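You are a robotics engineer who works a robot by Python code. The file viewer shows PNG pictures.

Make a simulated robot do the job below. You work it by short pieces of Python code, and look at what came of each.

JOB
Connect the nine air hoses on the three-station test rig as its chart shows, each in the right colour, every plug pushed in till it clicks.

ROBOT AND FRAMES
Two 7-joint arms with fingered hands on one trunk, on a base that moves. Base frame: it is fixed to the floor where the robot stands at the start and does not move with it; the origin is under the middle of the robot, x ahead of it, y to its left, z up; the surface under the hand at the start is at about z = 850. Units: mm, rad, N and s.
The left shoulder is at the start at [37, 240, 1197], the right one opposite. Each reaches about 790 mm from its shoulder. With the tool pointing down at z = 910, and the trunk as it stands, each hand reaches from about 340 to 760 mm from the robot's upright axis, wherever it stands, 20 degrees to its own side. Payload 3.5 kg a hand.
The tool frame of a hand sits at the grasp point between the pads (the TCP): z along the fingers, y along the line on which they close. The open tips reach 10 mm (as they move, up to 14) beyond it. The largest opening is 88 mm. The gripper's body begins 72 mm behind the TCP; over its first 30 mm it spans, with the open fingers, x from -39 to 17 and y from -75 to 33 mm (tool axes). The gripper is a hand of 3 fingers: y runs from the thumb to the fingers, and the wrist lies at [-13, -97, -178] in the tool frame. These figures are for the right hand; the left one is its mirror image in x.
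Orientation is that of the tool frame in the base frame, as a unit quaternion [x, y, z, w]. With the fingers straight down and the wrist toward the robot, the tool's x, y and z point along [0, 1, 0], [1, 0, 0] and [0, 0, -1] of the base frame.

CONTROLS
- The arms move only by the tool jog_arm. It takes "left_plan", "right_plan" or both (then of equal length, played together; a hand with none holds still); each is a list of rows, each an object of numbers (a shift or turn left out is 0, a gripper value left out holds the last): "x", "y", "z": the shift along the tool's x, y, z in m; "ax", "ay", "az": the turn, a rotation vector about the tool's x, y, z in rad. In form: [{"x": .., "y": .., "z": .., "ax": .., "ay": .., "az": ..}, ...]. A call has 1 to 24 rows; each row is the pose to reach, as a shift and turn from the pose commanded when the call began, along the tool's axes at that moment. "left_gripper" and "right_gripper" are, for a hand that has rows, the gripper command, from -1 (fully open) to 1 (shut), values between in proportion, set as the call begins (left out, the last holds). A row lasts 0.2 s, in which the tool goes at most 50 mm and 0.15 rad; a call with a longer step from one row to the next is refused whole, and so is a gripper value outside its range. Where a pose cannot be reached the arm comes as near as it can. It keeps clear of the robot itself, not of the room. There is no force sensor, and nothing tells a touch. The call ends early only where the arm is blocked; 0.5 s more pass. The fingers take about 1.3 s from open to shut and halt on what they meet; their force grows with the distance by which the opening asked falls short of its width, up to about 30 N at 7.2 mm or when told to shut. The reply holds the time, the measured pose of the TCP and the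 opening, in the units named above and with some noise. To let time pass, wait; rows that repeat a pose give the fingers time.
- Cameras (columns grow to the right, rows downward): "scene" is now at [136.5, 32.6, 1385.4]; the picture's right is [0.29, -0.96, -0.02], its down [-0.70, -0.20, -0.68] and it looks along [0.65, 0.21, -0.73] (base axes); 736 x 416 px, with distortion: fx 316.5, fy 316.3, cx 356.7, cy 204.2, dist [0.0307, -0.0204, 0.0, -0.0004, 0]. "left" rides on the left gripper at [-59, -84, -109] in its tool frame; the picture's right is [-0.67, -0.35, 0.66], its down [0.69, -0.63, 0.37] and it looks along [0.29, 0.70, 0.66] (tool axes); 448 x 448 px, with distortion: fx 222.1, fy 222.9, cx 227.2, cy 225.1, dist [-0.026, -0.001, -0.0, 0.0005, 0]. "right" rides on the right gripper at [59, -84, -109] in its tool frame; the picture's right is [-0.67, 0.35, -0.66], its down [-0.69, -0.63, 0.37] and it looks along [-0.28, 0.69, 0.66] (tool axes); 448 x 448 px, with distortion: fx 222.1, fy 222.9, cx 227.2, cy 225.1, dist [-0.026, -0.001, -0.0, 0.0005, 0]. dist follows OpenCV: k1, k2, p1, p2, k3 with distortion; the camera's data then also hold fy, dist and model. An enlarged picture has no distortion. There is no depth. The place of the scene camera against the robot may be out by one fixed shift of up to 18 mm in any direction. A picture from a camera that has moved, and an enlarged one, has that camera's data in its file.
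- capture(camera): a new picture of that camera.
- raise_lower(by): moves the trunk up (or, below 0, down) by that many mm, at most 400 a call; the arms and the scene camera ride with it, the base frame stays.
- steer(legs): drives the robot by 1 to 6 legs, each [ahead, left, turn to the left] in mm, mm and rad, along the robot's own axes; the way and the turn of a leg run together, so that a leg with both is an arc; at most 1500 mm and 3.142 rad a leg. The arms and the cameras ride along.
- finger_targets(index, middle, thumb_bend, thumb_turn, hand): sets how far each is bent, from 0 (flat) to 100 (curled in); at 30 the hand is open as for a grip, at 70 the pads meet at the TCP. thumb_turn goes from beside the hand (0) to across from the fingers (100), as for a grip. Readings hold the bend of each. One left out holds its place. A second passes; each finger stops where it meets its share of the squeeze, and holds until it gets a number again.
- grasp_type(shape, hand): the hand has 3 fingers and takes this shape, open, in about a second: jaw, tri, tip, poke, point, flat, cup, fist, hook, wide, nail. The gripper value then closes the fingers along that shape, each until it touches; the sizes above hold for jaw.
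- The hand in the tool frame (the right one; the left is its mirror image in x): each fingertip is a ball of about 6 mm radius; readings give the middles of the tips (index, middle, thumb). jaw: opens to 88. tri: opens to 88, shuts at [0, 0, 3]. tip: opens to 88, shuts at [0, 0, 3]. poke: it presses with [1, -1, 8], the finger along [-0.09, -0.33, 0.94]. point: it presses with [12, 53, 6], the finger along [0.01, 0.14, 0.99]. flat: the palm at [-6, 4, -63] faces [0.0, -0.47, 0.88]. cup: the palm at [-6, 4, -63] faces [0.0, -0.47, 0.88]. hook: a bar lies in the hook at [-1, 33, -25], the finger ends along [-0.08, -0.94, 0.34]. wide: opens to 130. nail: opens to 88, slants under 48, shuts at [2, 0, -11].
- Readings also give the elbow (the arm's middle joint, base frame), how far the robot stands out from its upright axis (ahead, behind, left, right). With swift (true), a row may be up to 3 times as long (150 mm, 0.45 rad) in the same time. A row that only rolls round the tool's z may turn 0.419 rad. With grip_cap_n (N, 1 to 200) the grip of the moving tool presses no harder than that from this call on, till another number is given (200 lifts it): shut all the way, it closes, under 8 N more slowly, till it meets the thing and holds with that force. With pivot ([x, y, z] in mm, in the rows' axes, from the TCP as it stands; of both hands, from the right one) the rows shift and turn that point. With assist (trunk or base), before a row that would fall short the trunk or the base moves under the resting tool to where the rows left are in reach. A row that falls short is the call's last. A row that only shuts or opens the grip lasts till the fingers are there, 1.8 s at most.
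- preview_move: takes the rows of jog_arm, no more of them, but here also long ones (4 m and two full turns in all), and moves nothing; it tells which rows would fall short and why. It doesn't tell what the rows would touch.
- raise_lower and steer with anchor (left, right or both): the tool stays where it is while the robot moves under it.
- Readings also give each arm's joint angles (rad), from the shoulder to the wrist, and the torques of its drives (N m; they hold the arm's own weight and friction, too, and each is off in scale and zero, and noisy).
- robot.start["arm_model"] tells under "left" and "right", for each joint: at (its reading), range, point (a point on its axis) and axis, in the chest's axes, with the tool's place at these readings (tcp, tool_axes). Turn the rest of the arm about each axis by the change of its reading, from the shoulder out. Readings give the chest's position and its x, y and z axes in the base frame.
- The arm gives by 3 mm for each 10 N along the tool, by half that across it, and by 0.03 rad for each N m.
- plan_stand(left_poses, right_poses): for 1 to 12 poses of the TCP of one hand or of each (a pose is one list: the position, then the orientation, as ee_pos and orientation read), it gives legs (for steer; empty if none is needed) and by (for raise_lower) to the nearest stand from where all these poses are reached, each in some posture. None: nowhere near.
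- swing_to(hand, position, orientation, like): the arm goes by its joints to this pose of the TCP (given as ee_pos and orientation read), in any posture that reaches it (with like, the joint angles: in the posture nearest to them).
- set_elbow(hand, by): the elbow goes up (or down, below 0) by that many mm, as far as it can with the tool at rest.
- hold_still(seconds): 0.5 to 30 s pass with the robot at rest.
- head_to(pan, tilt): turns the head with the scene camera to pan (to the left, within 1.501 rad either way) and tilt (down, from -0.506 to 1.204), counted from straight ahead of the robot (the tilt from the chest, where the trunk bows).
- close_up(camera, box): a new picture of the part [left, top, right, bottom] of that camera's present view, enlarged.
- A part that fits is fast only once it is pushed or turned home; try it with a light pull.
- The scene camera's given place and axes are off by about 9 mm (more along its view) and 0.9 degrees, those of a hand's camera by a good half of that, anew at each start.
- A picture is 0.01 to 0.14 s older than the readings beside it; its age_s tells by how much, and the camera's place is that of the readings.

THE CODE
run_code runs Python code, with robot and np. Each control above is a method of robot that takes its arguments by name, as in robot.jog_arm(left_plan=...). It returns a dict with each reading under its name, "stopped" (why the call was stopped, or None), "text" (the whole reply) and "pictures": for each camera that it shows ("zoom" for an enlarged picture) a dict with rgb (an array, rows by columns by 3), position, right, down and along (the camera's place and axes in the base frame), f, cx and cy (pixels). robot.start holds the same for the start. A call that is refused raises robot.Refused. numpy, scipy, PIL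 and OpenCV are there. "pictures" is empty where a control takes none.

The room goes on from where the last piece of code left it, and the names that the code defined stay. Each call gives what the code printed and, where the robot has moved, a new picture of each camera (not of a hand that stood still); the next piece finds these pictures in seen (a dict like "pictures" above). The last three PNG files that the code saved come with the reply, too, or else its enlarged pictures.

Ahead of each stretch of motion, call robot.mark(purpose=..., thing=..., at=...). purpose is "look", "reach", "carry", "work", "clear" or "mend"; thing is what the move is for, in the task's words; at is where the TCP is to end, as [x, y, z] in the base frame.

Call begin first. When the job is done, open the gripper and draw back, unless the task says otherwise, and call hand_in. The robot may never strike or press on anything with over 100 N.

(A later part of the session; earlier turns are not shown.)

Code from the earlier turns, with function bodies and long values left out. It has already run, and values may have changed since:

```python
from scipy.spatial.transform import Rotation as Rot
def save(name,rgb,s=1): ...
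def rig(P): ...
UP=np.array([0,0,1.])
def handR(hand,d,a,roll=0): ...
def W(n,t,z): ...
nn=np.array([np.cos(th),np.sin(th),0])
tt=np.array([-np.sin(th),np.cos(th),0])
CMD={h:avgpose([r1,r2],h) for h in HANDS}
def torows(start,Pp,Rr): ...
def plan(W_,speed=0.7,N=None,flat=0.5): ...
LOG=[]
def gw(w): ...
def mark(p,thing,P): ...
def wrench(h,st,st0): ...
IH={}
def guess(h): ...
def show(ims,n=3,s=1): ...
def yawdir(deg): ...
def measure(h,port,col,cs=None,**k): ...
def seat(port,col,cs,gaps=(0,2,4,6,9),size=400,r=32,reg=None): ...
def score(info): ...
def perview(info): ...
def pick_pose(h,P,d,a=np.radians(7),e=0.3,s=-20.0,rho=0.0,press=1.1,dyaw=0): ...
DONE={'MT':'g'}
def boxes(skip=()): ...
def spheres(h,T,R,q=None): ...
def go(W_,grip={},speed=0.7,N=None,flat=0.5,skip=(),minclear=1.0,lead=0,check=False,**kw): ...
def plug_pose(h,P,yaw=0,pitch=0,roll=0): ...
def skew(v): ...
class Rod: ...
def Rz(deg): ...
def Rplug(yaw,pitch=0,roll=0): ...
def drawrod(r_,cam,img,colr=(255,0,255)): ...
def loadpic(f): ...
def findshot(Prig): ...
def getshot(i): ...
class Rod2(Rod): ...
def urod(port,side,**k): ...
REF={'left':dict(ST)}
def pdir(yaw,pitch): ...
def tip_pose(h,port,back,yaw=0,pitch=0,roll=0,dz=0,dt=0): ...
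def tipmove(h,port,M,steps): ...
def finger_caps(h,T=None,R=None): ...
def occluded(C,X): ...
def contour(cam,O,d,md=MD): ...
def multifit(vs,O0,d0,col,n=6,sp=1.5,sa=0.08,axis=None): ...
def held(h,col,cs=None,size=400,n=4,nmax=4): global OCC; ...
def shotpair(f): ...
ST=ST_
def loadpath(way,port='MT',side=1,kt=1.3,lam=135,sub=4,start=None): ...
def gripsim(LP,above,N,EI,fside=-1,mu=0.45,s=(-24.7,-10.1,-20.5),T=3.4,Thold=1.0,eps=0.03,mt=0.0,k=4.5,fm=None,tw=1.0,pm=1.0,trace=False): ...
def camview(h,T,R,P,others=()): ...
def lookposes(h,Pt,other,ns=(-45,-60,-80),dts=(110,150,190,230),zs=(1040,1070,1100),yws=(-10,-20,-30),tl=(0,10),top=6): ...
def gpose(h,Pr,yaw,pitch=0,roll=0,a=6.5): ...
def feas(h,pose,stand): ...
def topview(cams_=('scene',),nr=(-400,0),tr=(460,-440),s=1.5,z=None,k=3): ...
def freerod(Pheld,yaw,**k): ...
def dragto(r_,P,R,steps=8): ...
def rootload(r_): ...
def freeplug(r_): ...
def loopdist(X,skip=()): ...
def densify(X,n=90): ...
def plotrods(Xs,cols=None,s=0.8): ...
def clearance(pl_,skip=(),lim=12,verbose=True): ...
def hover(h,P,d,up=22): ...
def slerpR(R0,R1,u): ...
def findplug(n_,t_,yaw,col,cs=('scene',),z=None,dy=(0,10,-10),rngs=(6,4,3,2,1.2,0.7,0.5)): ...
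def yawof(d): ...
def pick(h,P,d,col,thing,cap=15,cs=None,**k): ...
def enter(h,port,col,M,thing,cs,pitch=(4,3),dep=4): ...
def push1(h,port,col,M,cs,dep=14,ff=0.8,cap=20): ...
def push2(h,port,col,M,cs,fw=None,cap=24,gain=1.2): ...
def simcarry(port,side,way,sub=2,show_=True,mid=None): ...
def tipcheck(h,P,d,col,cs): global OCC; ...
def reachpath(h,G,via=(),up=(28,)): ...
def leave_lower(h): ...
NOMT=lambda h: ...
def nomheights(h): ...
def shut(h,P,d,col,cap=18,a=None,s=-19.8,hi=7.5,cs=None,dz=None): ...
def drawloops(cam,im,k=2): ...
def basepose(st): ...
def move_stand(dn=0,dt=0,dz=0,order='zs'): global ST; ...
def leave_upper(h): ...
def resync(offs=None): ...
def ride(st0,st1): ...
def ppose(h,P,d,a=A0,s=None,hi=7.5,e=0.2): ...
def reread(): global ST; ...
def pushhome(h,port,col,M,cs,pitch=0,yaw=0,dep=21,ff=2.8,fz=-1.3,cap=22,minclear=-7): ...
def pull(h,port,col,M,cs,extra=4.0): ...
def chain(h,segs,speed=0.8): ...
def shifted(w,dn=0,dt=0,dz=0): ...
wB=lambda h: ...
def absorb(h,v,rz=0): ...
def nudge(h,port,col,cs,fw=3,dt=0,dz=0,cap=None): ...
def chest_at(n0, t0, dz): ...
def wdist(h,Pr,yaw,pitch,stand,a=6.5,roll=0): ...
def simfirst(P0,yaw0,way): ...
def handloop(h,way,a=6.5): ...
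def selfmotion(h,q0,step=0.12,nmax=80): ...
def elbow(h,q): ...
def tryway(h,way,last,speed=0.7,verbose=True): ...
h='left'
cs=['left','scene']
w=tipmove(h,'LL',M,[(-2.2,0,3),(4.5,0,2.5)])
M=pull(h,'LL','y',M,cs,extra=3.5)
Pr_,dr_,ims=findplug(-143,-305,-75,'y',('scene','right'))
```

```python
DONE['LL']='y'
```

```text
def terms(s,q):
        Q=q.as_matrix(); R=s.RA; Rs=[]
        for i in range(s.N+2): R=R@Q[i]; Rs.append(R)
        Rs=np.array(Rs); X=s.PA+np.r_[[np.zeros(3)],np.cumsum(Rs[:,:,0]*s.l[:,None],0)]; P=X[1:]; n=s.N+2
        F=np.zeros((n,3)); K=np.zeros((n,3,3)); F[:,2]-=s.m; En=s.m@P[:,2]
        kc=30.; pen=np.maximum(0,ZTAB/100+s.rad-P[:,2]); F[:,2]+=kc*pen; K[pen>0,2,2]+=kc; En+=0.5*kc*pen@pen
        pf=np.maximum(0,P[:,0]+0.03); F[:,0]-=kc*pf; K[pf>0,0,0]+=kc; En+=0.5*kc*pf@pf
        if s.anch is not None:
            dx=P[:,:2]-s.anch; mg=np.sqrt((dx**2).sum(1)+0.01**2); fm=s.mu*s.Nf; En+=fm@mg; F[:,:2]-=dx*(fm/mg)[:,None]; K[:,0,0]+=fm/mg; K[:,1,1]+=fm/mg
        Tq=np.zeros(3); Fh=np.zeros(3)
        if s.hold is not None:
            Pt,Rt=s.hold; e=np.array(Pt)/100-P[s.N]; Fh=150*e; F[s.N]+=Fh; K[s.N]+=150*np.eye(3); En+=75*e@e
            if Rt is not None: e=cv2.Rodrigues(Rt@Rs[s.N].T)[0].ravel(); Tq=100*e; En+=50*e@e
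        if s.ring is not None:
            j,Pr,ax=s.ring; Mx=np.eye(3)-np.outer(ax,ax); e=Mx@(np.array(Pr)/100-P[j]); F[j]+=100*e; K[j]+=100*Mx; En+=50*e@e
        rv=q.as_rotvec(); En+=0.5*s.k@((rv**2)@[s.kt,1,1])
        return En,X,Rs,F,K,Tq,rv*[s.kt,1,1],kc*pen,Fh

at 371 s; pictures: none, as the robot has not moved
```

```python
import copy, io, contextlib
with contextlib.redirect_stdout(io.StringIO()):
    fr0,_=simfirst([-153.7,294.5,857],90.5,[([-155,287,870],85,1.5,0),([-160,252,884],68,3,4),([-140,215,888],46,4,8),([-105,188,888],26,4,11),([-49,170,885],10,3,13),([-20.6,170,885],0,0,13)])
def simway(r0,way,sub=2,quiet=False):
    r_=copy.deepcopy(r0); P0,R0=r_.plug(); tw=Rot.from_matrix(Rplug(*way[0][1:]).T@R0).as_rotvec()[0]
    Rp=lambda a:Rplug(*a)@Rot.from_rotvec([tw,0,0]).as_matrix()
    r_.moveto(way[0][0],Rp(way[0][1:]),steps=4); Xs=[r_.X*100]; mx=0
    for a,b in zip(way[:-1],way[1:]):
        for u in np.linspace(0,1,sub+1)[1:]:
            P=np.array(a[0])*(1-u)+np.array(b[0])*u; an=np.array(a[1:])*(1-u)+np.array(b[1:])*u
            r_.moveto(P,Rp(an),steps=5); Xs.append(r_.X*100)
            if not quiet: print(P.round(0),an.round(0),'load',r_.load().round(1),'F',np.round(np.linalg.norm(r_.Fh)*100),loopdist(r_.X*100))
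    return r_,Xs
print((fr0.X*100)[::3].round(0))
st=([-147.7,-300.6,856.7],-78.8,0)
E1=[st,([-175,-292,880],-82,3),([-270,-245,890],-88,4),([-305,-180,920],-70,8),([-265,-125,1010],-38,16),([-185,-55,1105],-14,22),([-105,-8,1135],-2,18),([-47,0,1118],0,10)]
rE,Xs=simway(fr0,E1); save('rod.png',plotrods(Xs),1.2); print(handloop('right',E1))
```

```text
[[ -36.  170.  885.]
 [-106.  139.  874.]
 [-148.   75.  860.]
 [-170.   -1.  854.]
 [-176.  -80.  854.]
 [-170. -159.  854.]
 [-157. -237.  854.]
 [-143. -303.  855.]]
[-161. -296.  868.] [-80.   2.] load [-0.8  3.1 -0. ] F 117.0 {'F': 22, 'D': 24, 'B': 29, 'G': 21, 'A': 5}
[-175. -292.  880.] [-82.   3.] load [-0.6  4.  -0. ] F 125.0 {'F': 24, 'D': 27, 'B': 30, 'G': 23, 'A': 5}
[-222. -268.  885.] [-85.   4.] load [-0.2  4.4 -0.1] F 124.0 {'F': 39, 'D': 47, 'B': 38, 'G': 43, 'A': 6}
[-270. -245.  890.] [-88.   4.] load [-0.4  4.8 -0.2] F 126.0 {'F': 58, 'D': 70, 'B': 46, 'G': 67, 'A': 6}
[-288. -212.  905.] [-79.   6.] load [-1.2  5.5 -0.5] F 131.0 {'F': 83, 'D': 96, 'B': 57, 'G': 98, 'A': 9}
[-305. -180.  920.] [-70.   8.] load [-2.6  6.2 -0.8] F 135.0 {'F': 105, 'D': 118, 'B': 66, 'G': 121, 'A': 11}
[-285. -152.  965.] [-54.  12.] load [-4.5  8.3 -1.6] F 149.0 {'F': 101, 'D': 120, 'B': 69, 'G': 108, 'A': 13}
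[-265. -125. 1010.] [-38.  16.] load [-6.7 10.6 -2.5] F 170.0 {'F': 90, 'D': 112, 'B': 68, 'G': 79, 'A': 14}
[-225.  -90. 1058.] [-26.  19.] load [-5.  12.1 -3.4] F 180.0 {'F': 68, 'D': 95, 'B': 64, 'G': 61, 'A': 15}
[-185.  -55. 1105.] [-14.  22.] load [-3.5 12.5 -4.2] F 188.0 {'F': 48, 'D': 75, 'B': 49, 'G': 78, 'A': 12}
[-145.  -32. 1120.] [-8. 20.] load [-1.8 12.4 -4.5] F 188.0 {'F': 31, 'D': 58, 'B': 40, 'G': 88, 'A': 11}
[-105.   -8. 1135.] [-2. 18.] load [-0.6 12.4 -4.7] F 189.0 {'F': 22, 'D': 39, 'B': 27, 'G': 91, 'A': 8}
[ -76.   -4. 1126.] [-1. 14.] load [ 0.2 12.6 -4.5] F 188.0 {'F': 18, 'D': 24, 'B': 23, 'G': 81, 'A': 9}
[ -47.    0. 1118.] [ 0. 10.] load [ 1.  13.  -4.2] F 189.0 {'F': 29, 'D': 8, 'B': 19, 'G': 69, 'A': 9}
[129, 119, 89, 61, 35, 26, 21]
at 371 s; pictures: rod.png
```

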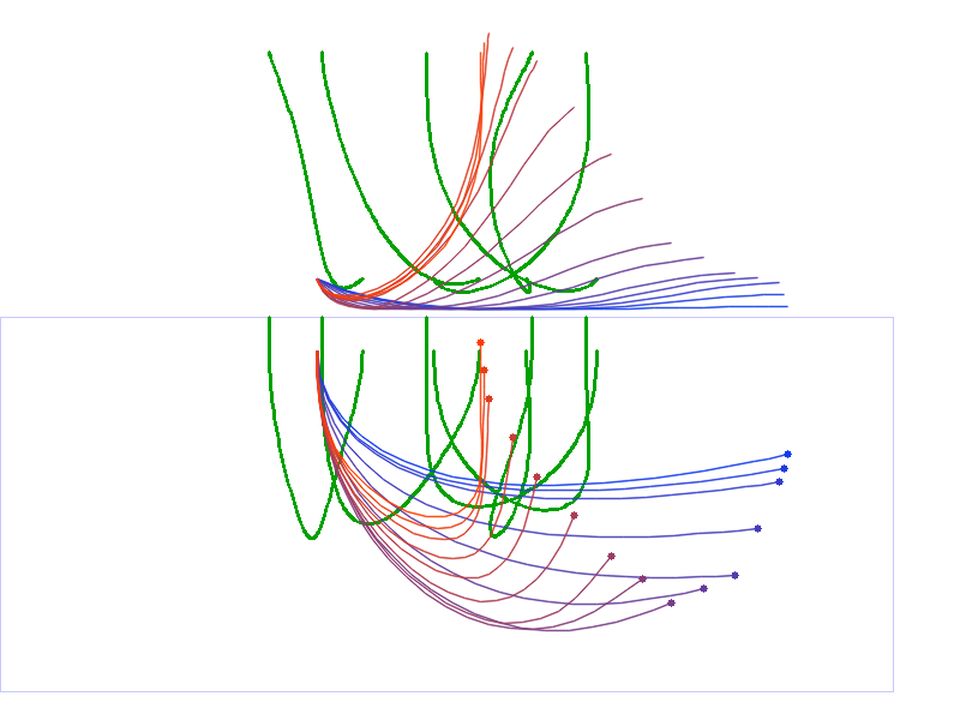

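```python
h='left'
Pr3,dr3,ims=findplug(-186,331,86,'r',('scene',))
GL_=ppose('left',Pr3,dr3,a=np.radians(5.5),s=-19)
GL_=(GL_[0]-UP*1.6,GL_[1])
wl=leave_lower('left')+[(W(-125,265,930),handR('left',yawdir(36),np.radians(6),-np.radians(7))),(GL_[0]+UP*32+nn*6-tt*6,slerpR(GL_[1],handR('left',yawdir(36),np.radians(6),-np.radians(7)),0.1)),(GL_[0]+UP*14,GL_[1]),GL_]
pl_=plan({'left':wl},speed=0.8); print(len(pl_['left'][0]),clearance(pl_,('LL',)))
print(robot.preview_move(left_plan=torows(CMD[h],*pl_[h]))['text'][:100])
wayLC=[([-188,324,870],82,1.5,0),([-192,298,884],62,3,4),([-168,262,888],37,4,8),([-122,236,888],15,4,11),([-80,223,887],4,3.5,13),([-49,218,885],0,3,13),([-21,218,885],0,0,13)]
fr,Xs=simfirst(rig(Pr3),yawof(dr3),wayLC); print(handloop('left',[(p,y,pt) for p,y,pt,_ in wayLC]))
show(ims,1)
```

```text
plug at [-186.89  331.24  856.4 ] yaw 86.3 pitch 0.8 inl [116] / 124
20 16.01149575559849
every row is in reach
left fingertips at the last pose, as now bent (base frame): [[327.0, 476.0, 85
[-188, 324, 870] [1.  3.1 0. ] (array([-223., -231.,  855.]), -94) {'F': 33, 'D': 40, 'B': 46, 'G': 36, 'A': 35}
[-192, 298, 884] [3.7 4.  0. ] (array([-223., -249.,  855.]), -96) {'F': 33, 'D': 40, 'B': 56, 'G': 38, 'A': 45}
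[-168, 262, 888] [5.4 3.6 0. ] (array([-220., -262.,  855.]), -94) {'F': 42, 'D': 49, 'B': 71, 'G': 48, 'A': 47}
[-122, 236, 888] [9.8 2.7 0. ] (array([-218., -263.,  855.]), -87) {'F': 48, 'D': 58, 'B': 66, 'G': 56, 'A': 32}
[-80, 223, 887] [11.9  2.  -0. ] (array([-219., -255.,  855.]), -83) {'F': 48, 'D': 59, 'B': 55, 'G': 56, 'A': 20}
[-49, 218, 885] [11.5  2.  -0. ] (array([-222., -245.,  855.]), -84) {'F': 45, 'D': 55, 'B': 49, 'G': 51, 'A': 17}
[-21, 218, 885] [10.8  2.9 -0. ] (array([-226., -235.,  855.]), -87) {'F': 41, 'D': 49, 'B': 42, 'G': 45, 'A': 14}
[77, 63, 59, 52, 51, 51]
at 371 s; pictures: scene, v164.png
```

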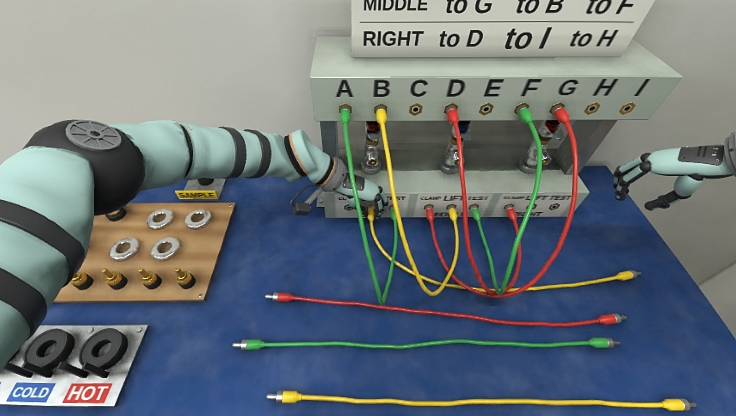

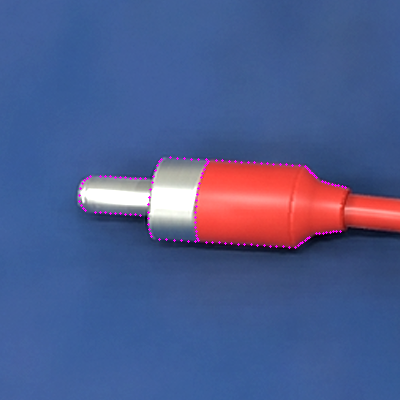

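```python
mark('reach','red hose, plug for LEFT CLAMP',GL_[0])
go({'left':wl},grip={'left':gw(24)},speed=0.8,lead=2,skip=('LL',),minclear=0)
Pr2,dr2,L,side,ims=tipcheck('left',Pr3,dr3,'r',['left']); print(nomheights('left'))
s_=seat('LL','y',['scene','left'])
show(ims+s_[3],3)
```

```text
clearance: [(9.1, ('left', 'thumbbase', 'base'), 1), (9.4, ('left', 'tip', 'base'), 1)]
left at [-185.1  333.2  860. ] off [1.  0.6 0.7] [ 0.1 -0.5  0.4] w 23.5 q [ 1.6   0.74 -2.1   2.24  0.91 -1.55  2.62] elbow [-227.  540. 1228.]
plug at [-187.39  330.6   856.87] yaw 86.9 pitch 1.1 inl [46] / 52
   in tool [-3.6 -1.5  3.4] [ 1.   -0.    0.09] | s [-22.9  -8.2 -17.3] side [ 20.1  20.1 -17.2] above [0.2 0.8 0.6] e=0.5 heights [8.1 9.  8.3]
[6.72 8.99 8.52]
SEAT LL gap 0.19 side [0.09 0.01] yaw,pitch [-0.5  0.7] inl [73, 53]
at 377 s; pictures: scene, left, v165.png
```

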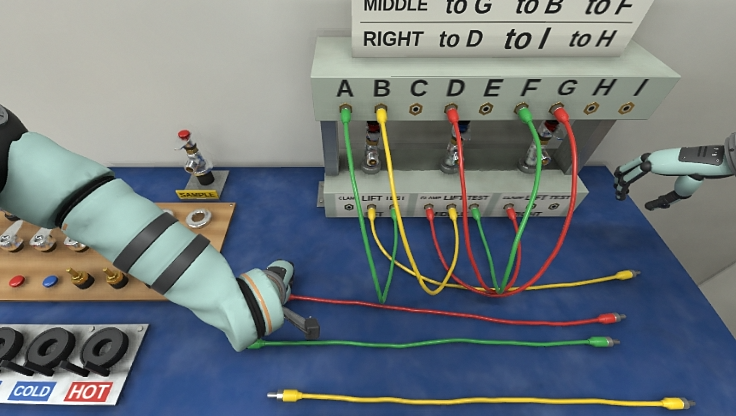

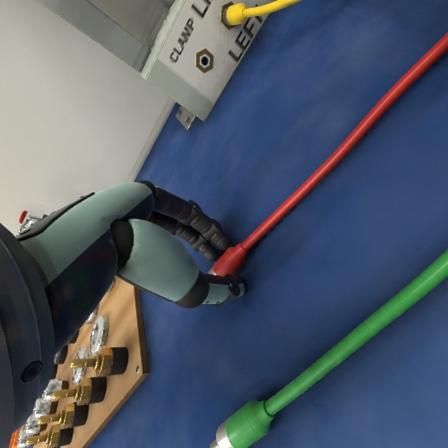

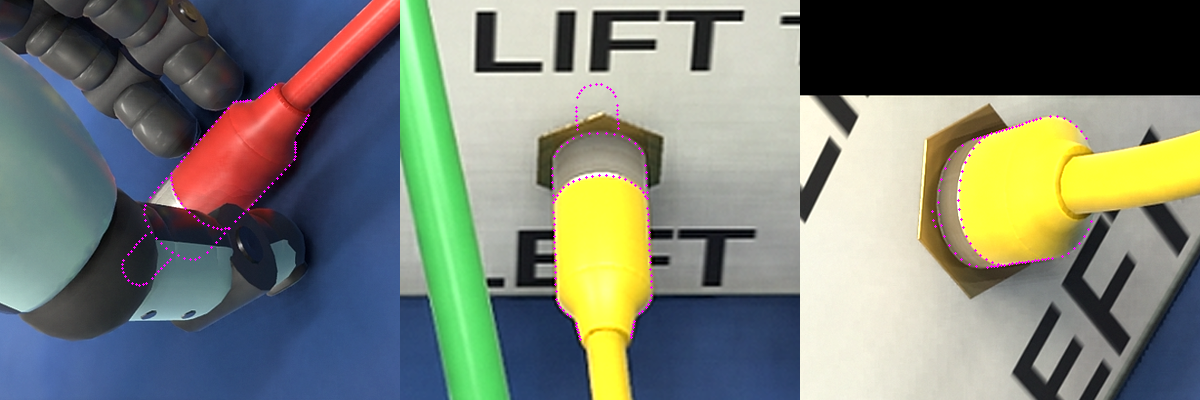

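```python
r=shut('left',Pr2,dr2,'r',cap=21,s=-19,cs=['left'])
print(ST['left_bend'],wrench('left',ST,LOG[-2])); show(r[-1],1)
```

```text
correct along -1.7 side 0.0 dz 0.9
left at [-185.4  332.2  860. ] off [ 0.7  1.3 -0.1] [ 0.1 -0.2  0.2] w 8.4 q [ 1.6   0.74 -2.09  2.24  0.93 -1.56  2.63] elbow [-224.  537. 1228.]
   fit 26.9 of 33; next other pose []
left holds at [-187.64  330.63  856.79] yaw 83.5 pitch -7.1 inl {'left': 31} w 8.4
   in tool [-2.3 -2.2  4.2] [0.97 0.06 0.23] | s [-22.2  -8.2 -20.1] side [ 12.5  10.5 -11.4] above [0.3 3.  1.5] e=1.4 heights [8.2 9.1 9.2]
   tips [[-4.3, 10.2, 3.6], [10.0, 9.1, 4.3], [-0.5, -13.5, 2.9]] [6.7 8.9 8.6]
[65.0, 66.0, 65.0, 100.0] (array([ 0.42,  0.31, -1.62]), array([-0.1 ,  0.25, -0.14]))
at 378 s; pictures: scene, left, v166.png
```

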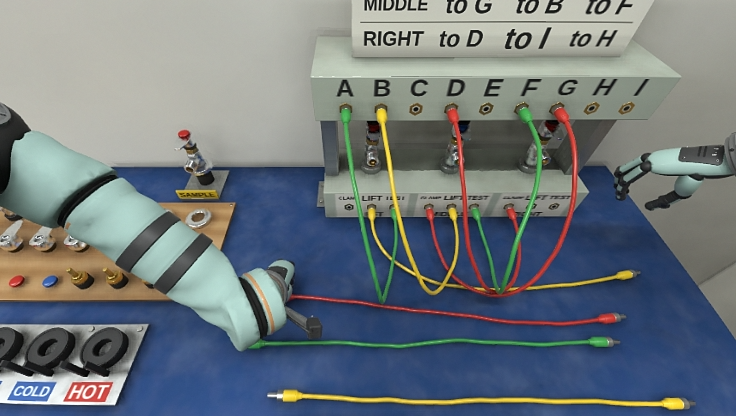

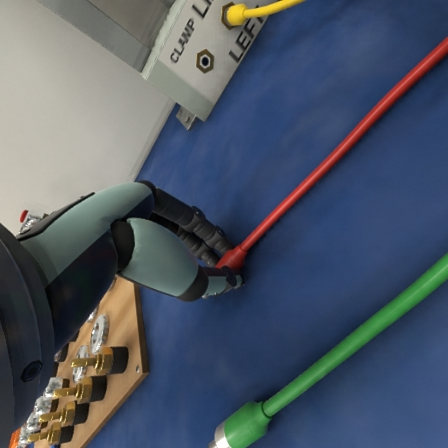

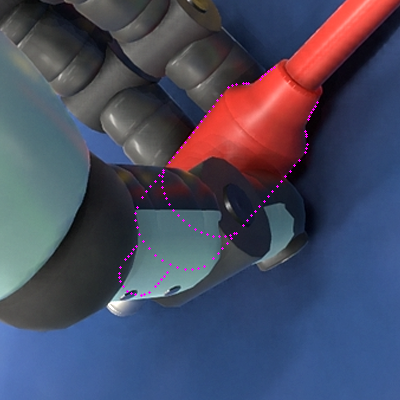

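```python
IH[h]=(np.array([-2.3,-1.8,4.0]),np.array([0.994,0.0,0.11]))
way=[([-188,326,868],83,1.5,0),([-192,298,884],61,3,4),([-168,262,888],35,4,8),([-122,236,888],12,4,11),([-80,222,887],-1,3.5,13)]
last=plug_pose(h,W(-48,217.5,883),-6,3,13)
ws,ok=tryway(h,way,last,speed=0.62); assert ok
mark('carry','red hose plug to LEFT CLAMP port',last[0])
go({h:ws},speed=0.65,flat=0.55,minclear=0,lead=1)
cs=['left','scene']
M=measure(h,'LC','r',cs,n=8); show(M['ims'],2)
```

```text
23 rows; mine True [ 1.4   0.67 -1.68  1.28 -0.65  0.63  1.36] | every row is in reach
left at [-44.8 216.1 888.8] off [ 1.6 -0.5  1.2] [ 0.1 -0.4  0.3] w 3.3 q [ 1.44  0.69 -1.73  1.32 -0.58  0.59  1.35] elbow [-226.  531. 1180.]
   fit 67.0 of 100; next other pose [(49.9, array([ 0.1, -3.6, -2.5]))]
left holds at [-43.99 215.09 883.97] yaw 4.5 pitch 4.2 inl {'left': 28, 'scene': 47} w 3.3
   in tool [ 1.6 -0.5  5.7] [ 0.98 -0.17  0.05] | s [-30.2 -15.7 -20.3] side [ 8.2 11.5 -9.8] above [2.3 0.5 2.7] e=2.2 heights [38.4 38.6 35.1]
   LC tip [-8.7  -0.13  1.66] collar [-23.31  -1.28   0.59] | tcp off [ 0.03 -0.5   1.65]
at 383 s; pictures: scene, left, v167.png
```

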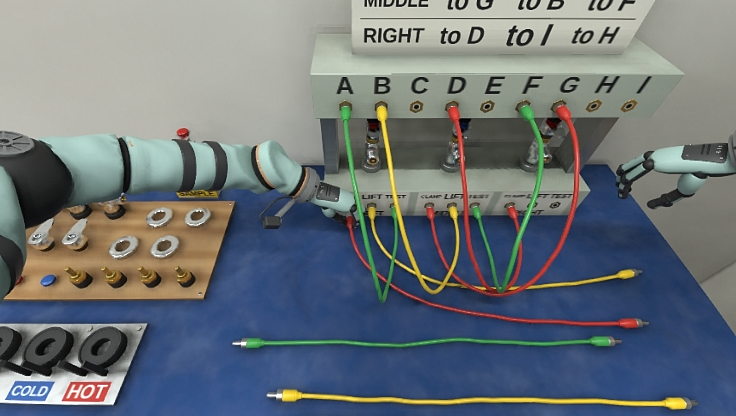

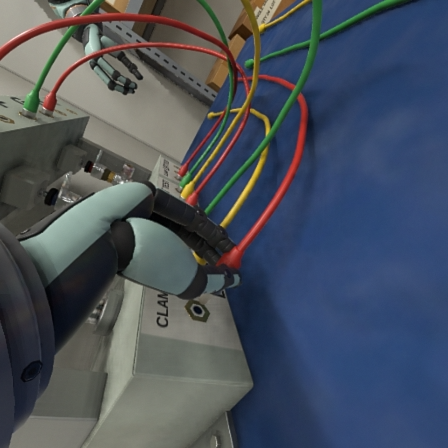

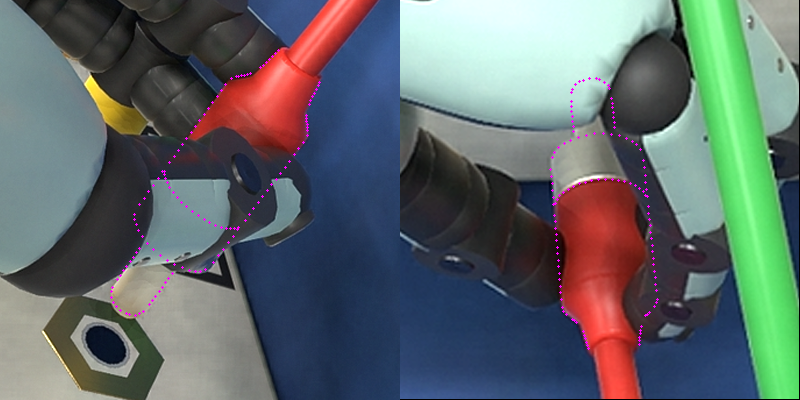

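```python
mark('work','red hose plug into LEFT CLAMP port',tipmove(h,'LC',M,[(15,3,0)])[0][0]); REF[h]=dict(ST)
w=tipmove(h,'LC',M,[(-2.5,4,3.5)])
w[0]=(w[0][0]-UP*0.3+tt*0.8,w[0][1])
go({h:w},N=2,skip=('LC',),minclear=0)
M=measure(h,'LC','r',cs,n=8); print(wrench(h,ST,REF[h])); show(M['ims'],2)
```

```text
left at [-40.2 217.7 888.4] off [ 0.1 -0.1  2.3] [ 0.1 -0.4  0.2] w 3.1 q [ 1.44  0.67 -1.72  1.26 -0.59  0.64  1.32] elbow [-222.  528. 1179.]
   fit 75.7 of 107; next other pose [(49.7, array([ 0.5, -3.2, -2.1]))]
left holds at [-37.17 216.92 881.79] yaw 6.2 pitch 3.4 inl {'left': 35, 'scene': 50} w 3.1
   in tool [ 1.6 -0.9  5.3] [ 0.98 -0.21  0.05] | s [-31.  -16.2 -19.9] side [ 9.4 11.2 -9.4] above [1.3 0.7 2.3] e=1.7 heights [35.7 36.5 32.6]
   LC tip [-1.93  2.71 -1.02] collar [-16.52   1.14  -1.88] | tcp off [ 0.78 -0.41  0.74]
(array([-2.01,  1.59,  1.47]), array([-0.11, -0.29,  0.21]))
at 383 s; pictures: scene, left, v168.png
```

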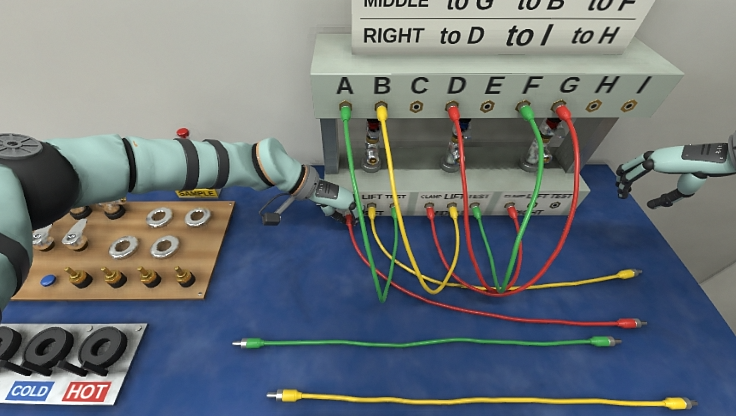

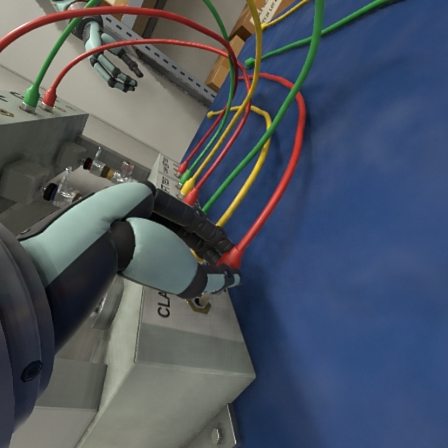

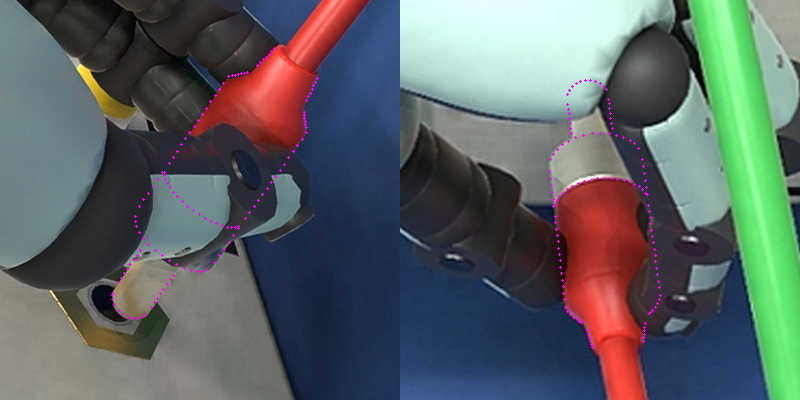

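```python
w=tipmove(h,'LC',M,[(-2.2,4.5,3.2),(4.5,3.5,2.8)])
w[0]=(w[0][0]-UP*0.1,w[0][1]); w[1]=(w[1][0]+tt*0.2-UP*0.4,w[1][1])
go({h:w},N=4,flat=0.5,skip=('LC',),minclear=0)
M=measure(h,'LC','r',cs,n=8); print(wrench(h,ST,REF[h])); show(M['ims'],2)
```

```text
left at [-34.4 218.  890. ] off [-0.5  1.   2.9] [ 0.2 -0.4 -0. ] w 3.1 q [ 1.44  0.64 -1.71  1.18 -0.6   0.76  1.25] elbow [-223.  520. 1178.]
   fit 75.3 of 107; next other pose [(43.3, array([-0.1, -2.9, -1.9]))]
left holds at [-32.15 216.62 883.55] yaw 2.5 pitch 1.8 inl {'left': 33, 'scene': 46} w 3.1
   in tool [ 1.7 -0.5  5.8] [ 0.98 -0.2   0.07] | s [-31.  -16.1 -20.1] side [ 9.  12.  -9.8] above [1.6 1.1 2.8] e=2.1 heights [37.9 38.6 34.8]
   LC tip [ 3.3   0.14 -0.24] collar [-11.38  -0.49  -0.7 ] | tcp off [-0.56  0.72  1.9 ]
(array([-1.57, -0.39,  0.07]), array([-0.1 , -0.07,  0.06]))
at 384 s; pictures: scene, left, v169.png
```

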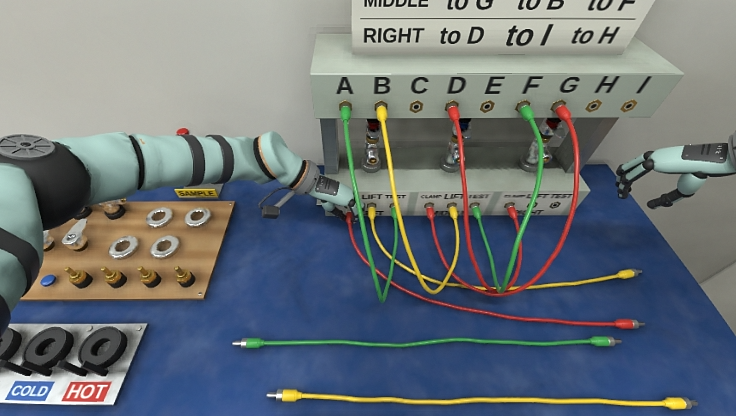

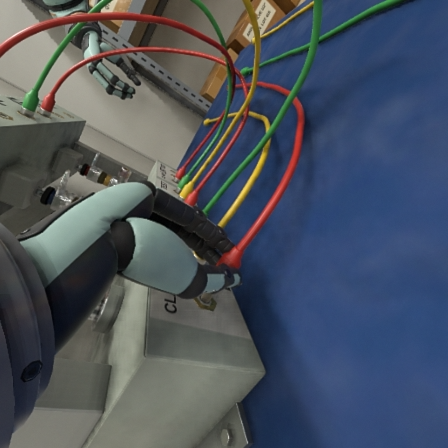

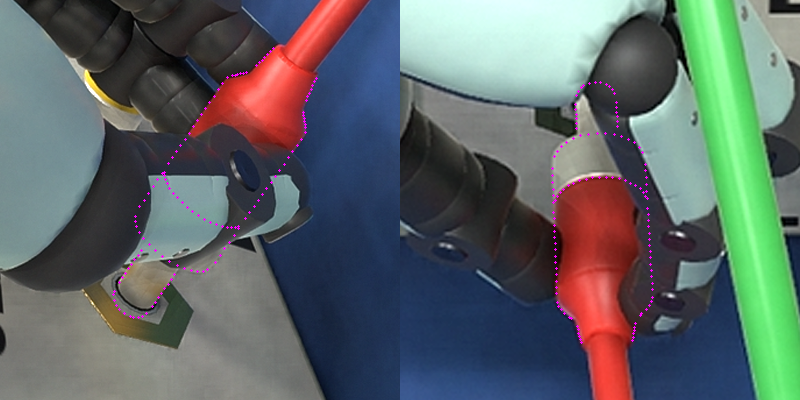

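```python
M=pushhome(h,'LC','r',M,cs,pitch=0.8,yaw=1.5,dep=22.5,ff=2.4,fz=-0.9,cap=23,minclear=-8); show(M['ims'],2)
```

```text
clearance: [(-1.5, ('left', 'thumbbase', 'base'), 6), (2.8, ('left', 'tip', 'base'), 6), (3.4, ('left', 'thumbip', 'base'), 6), (7.3, ('left', 'pip', 'base'), 6)]
left at [-20.8 217.9 890.7] off [-6.1 -2.   3.6] [ 0.1 -0.2 -0.3] w 2.1 q [ 1.43  0.57 -1.7   1.01 -0.61  0.91  1.16] elbow [-216.  501. 1168.]
   fit 55.4 of 95; next other pose [(44.1, array([0.1, 4.9, 2.3]))]
left holds at [-19.76 217.59 883.51] yaw 1.6 pitch 2.3 inl {'left': 15, 'scene': 44} w 2.1
   in tool [-1.2  0.8  6. ] [ 0.98 -0.2   0.04] | s [-29.4 -13.  -18.7] side [  7.6  10.7 -11.9] above [1.5 0.7 3.1] e=2.1 heights [37.4 38.  34.5]
   LC tip [15.69  0.55  0.07] collar [ 1.01  0.15 -0.53] | tcp off [-4.29 -0.23  2.18]
   force [-17.4  -1.8   2.1] [ 0.02 -0.36  0.21]
at 386 s; pictures: scene, left, v170.png
```

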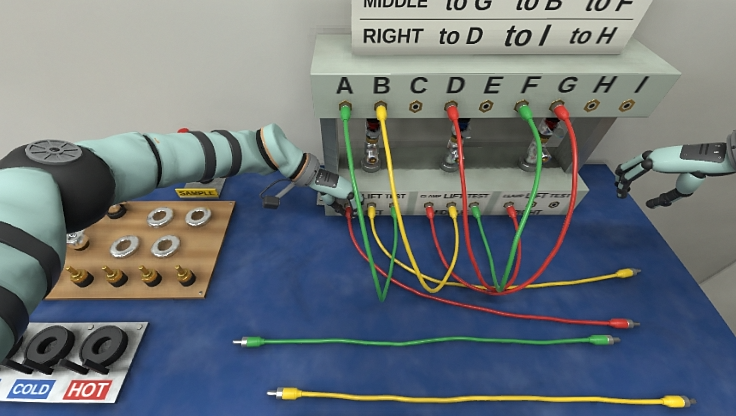

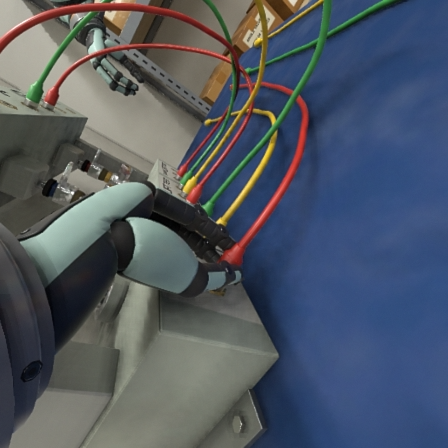

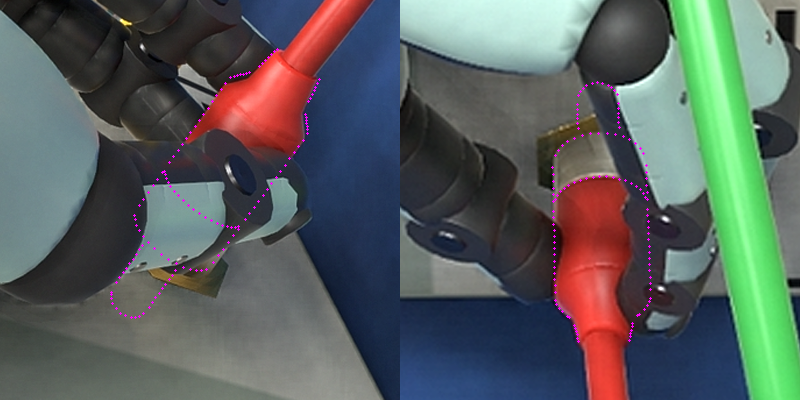

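```python
mark('work','red hose plug in LEFT CLAMP port (light pull)',CMD[h][0]-nn*12)
M=pull(h,'LC','r',M,cs,extra=3.5)
Pr_,dr_,ims=findplug(-234,-250,-90,'r',('scene','right'))
show(M['ims']+ims,4)
```

```text
clearance: [(4.1, ('left', 'thumbbase', 'base'), 1), (8.9, ('left', 'tip', 'base'), 1), (9.5, ('left', 'thumbip', 'base'), 1)]
left at [-22.2 219.  889.3] off [4.6 0.3 0.8] [ 0.3 -0.7  0.4] w 1.4 q [ 1.44  0.61 -1.7   1.1  -0.61  0.84  1.21] elbow [-219.  512. 1174.]
   fit 48.5 of 80; next other pose [(44.1, array([ 0.3, -2.1, -1.1]))]
left holds at [-20.61 218.59 884.06] yaw 0.4 pitch 2.0 inl {'left': 23, 'scene': 28} w 1.4
   in tool [ 2.1 -0.6  5.5] [ 0.98 -0.17  0.06] | s [-31.2 -16.3 -20.6] side [ 7.2 11.3 -9.4] above [0.5 0.2 3. ] e=1.7 heights [36.8 38.1 35.5]
   LC tip [14.87  0.84  0.41] collar [ 0.18  0.73 -0.11] | tcp off [3.48 0.99 0.74]
   force [ 7.8 -1.7 -0.5]
plug at [-242.11 -248.98  856.74] yaw -80.1 pitch 6.5 inl [13, 0] / 31
at 387 s; pictures: scene, left, v171.png
```

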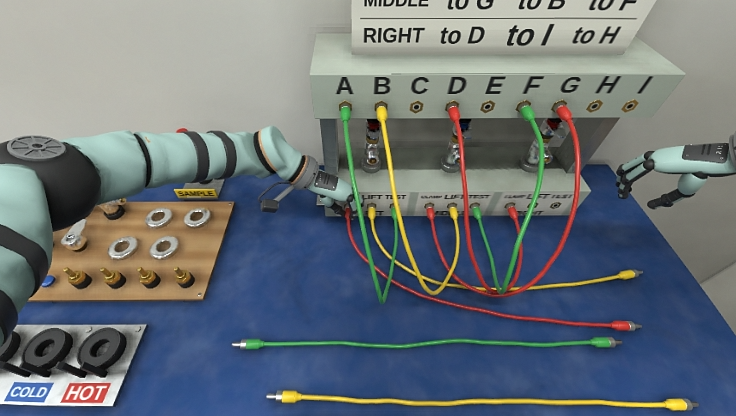

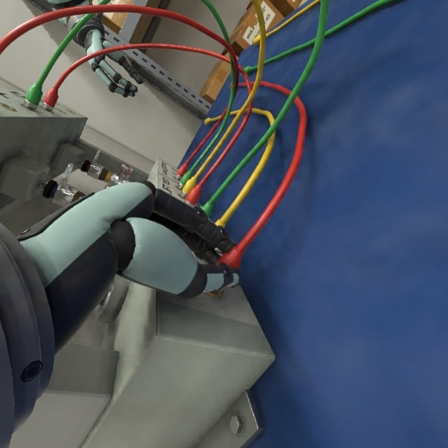

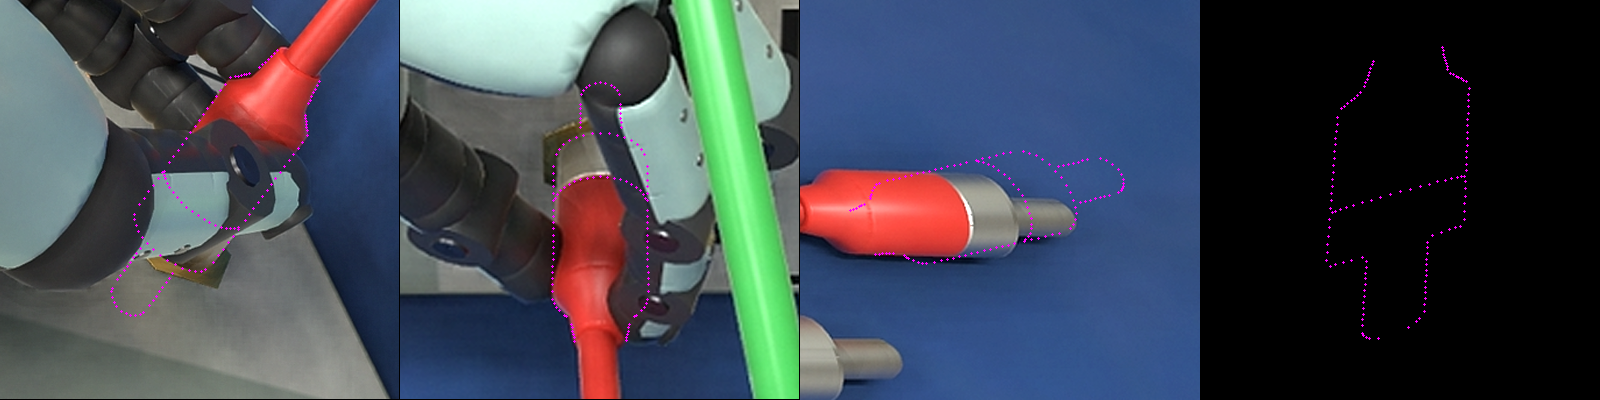

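```python
DONE['LC']='r'
Pr_,dr_,ims=findplug(-241,-236,-91,'r',('scene',))
Pg3,dg3,ims2=findplug(-267,-190,-90,'g',('scene',))
show(ims+ims2,2)
with contextlib.redirect_stdout(io.StringIO()):
    frC,_=simfirst([-187,331,857],86.3,[([-188,324,870],82,1.5,0),([-192,298,884],68,3,4),([-168,262,888],45,4,8),([-122,236,888],22,4,11),([-80,223,887],9,3.5,13),([-21,218,885],0,0,13)])
print(freeplug(frC))
st=(rig(Pr_),yawof(dr_),0)
C1=[st,([-236,-222,890],-80,5),([-192,-170,1010],-40,16),([-145,-70,1138],-12,22),([-118,40,1160],-3,21),([-85,98,1141],0,15),([-47,110,1118],0,9),([-21,110,1121],0,0)]
rC,Xs=simway(frC,C1); save('rod.png',plotrods(Xs),1.2); print(handloop('right',C1))
```

```text
plug at [-241.23 -237.79  856.31] yaw -92.6 pitch 1.1 inl [109] / 112
plug at [-267.8  -190.45  856.38] yaw -90.7 pitch 1.3 inl [112] / 115
(array([-226., -240.,  855.]), -89)
[-239. -230.  873.] [-86.   2.] load [-1.9  3.4 -0. ] F 119.0 {'F': 42, 'D': 50, 'B': 43, 'G': 46, 'A': 16}
[-236. -222.  890.] [-80.   5.] load [-2.6  4.5 -0.2] F 130.0 {'F': 45, 'D': 56, 'B': 46, 'G': 52, 'A': 17}
[-214. -196.  950.] [-60.  10.] load [-5.5  7.7 -0.8] F 165.0 {'F': 37, 'D': 53, 'B': 50, 'G': 49, 'A': 19}
[-192. -170. 1010.] [-40.  16.] load [-9.2 10.2 -1.7] F 201.0 {'F': 17, 'D': 40, 'B': 38, 'G': 43, 'A': 15}
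[-168. -120. 1074.] [-26.  19.] load [-7.8 12.  -2.7] F 204.0 {'F': 10, 'D': 38, 'B': 25, 'G': 29, 'A': 9}
[-145.  -70. 1138.] [-12.  22.] load [-7.1 13.4 -3.8] F 216.0 {'F': 20, 'D': 35, 'B': 5, 'G': 68, 'A': 6}
[-132.  -15. 1149.] [-8. 22.] load [-3.7 13.  -4.3] F 201.0 {'F': 44, 'D': 48, 'B': 14, 'G': 110, 'A': 3}
[-118.   40. 1160.] [-3. 21.] load [-1.3 12.4 -4.9] F 194.0 {'F': 77, 'D': 59, 'B': 18, 'G': 134, 'A': 6}
[-102.   69. 1150.] [-2. 18.] load [ 0.3 12.1 -5. ] F 189.0 {'F': 91, 'D': 48, 'B': 19, 'G': 139, 'A': 14}
[ -85.   98. 1141.] [ 0. 15.] load [ 1.7 11.8 -5.2] F 184.0 {'F': 106, 'D': 52, 'B': 17, 'G': 145, 'A': 18}
[ -66.  104. 1130.] [ 0. 12.] load [ 2.6 11.8 -5. ] F 182.0 {'F': 106, 'D': 50, 'B': 10, 'G': 138, 'A': 19}
[ -47.  110. 1118.] [0. 9.] load [ 3.4 12.  -4.8] F 182.0 {'F': 106, 'D': 45, 'B': 3, 'G': 130, 'A': 20}
[ -34.  110. 1120.] [0. 4.] load [ 3.3 12.7 -4.9] F 183.0 {'F': 107, 'D': 43, 'B': 3, 'G': 128, 'A': 14}
[ -21.  110. 1121.] [0. 0.] load [ 3.2 13.5 -4.9] F 203.0 {'F': 108, 'D': 42, 'B': 7, 'G': 128, 'A': 8}
[83, 17, 11, 42, 34, 22, 22]
at 387 s; pictures: v172.png, rod.png
```

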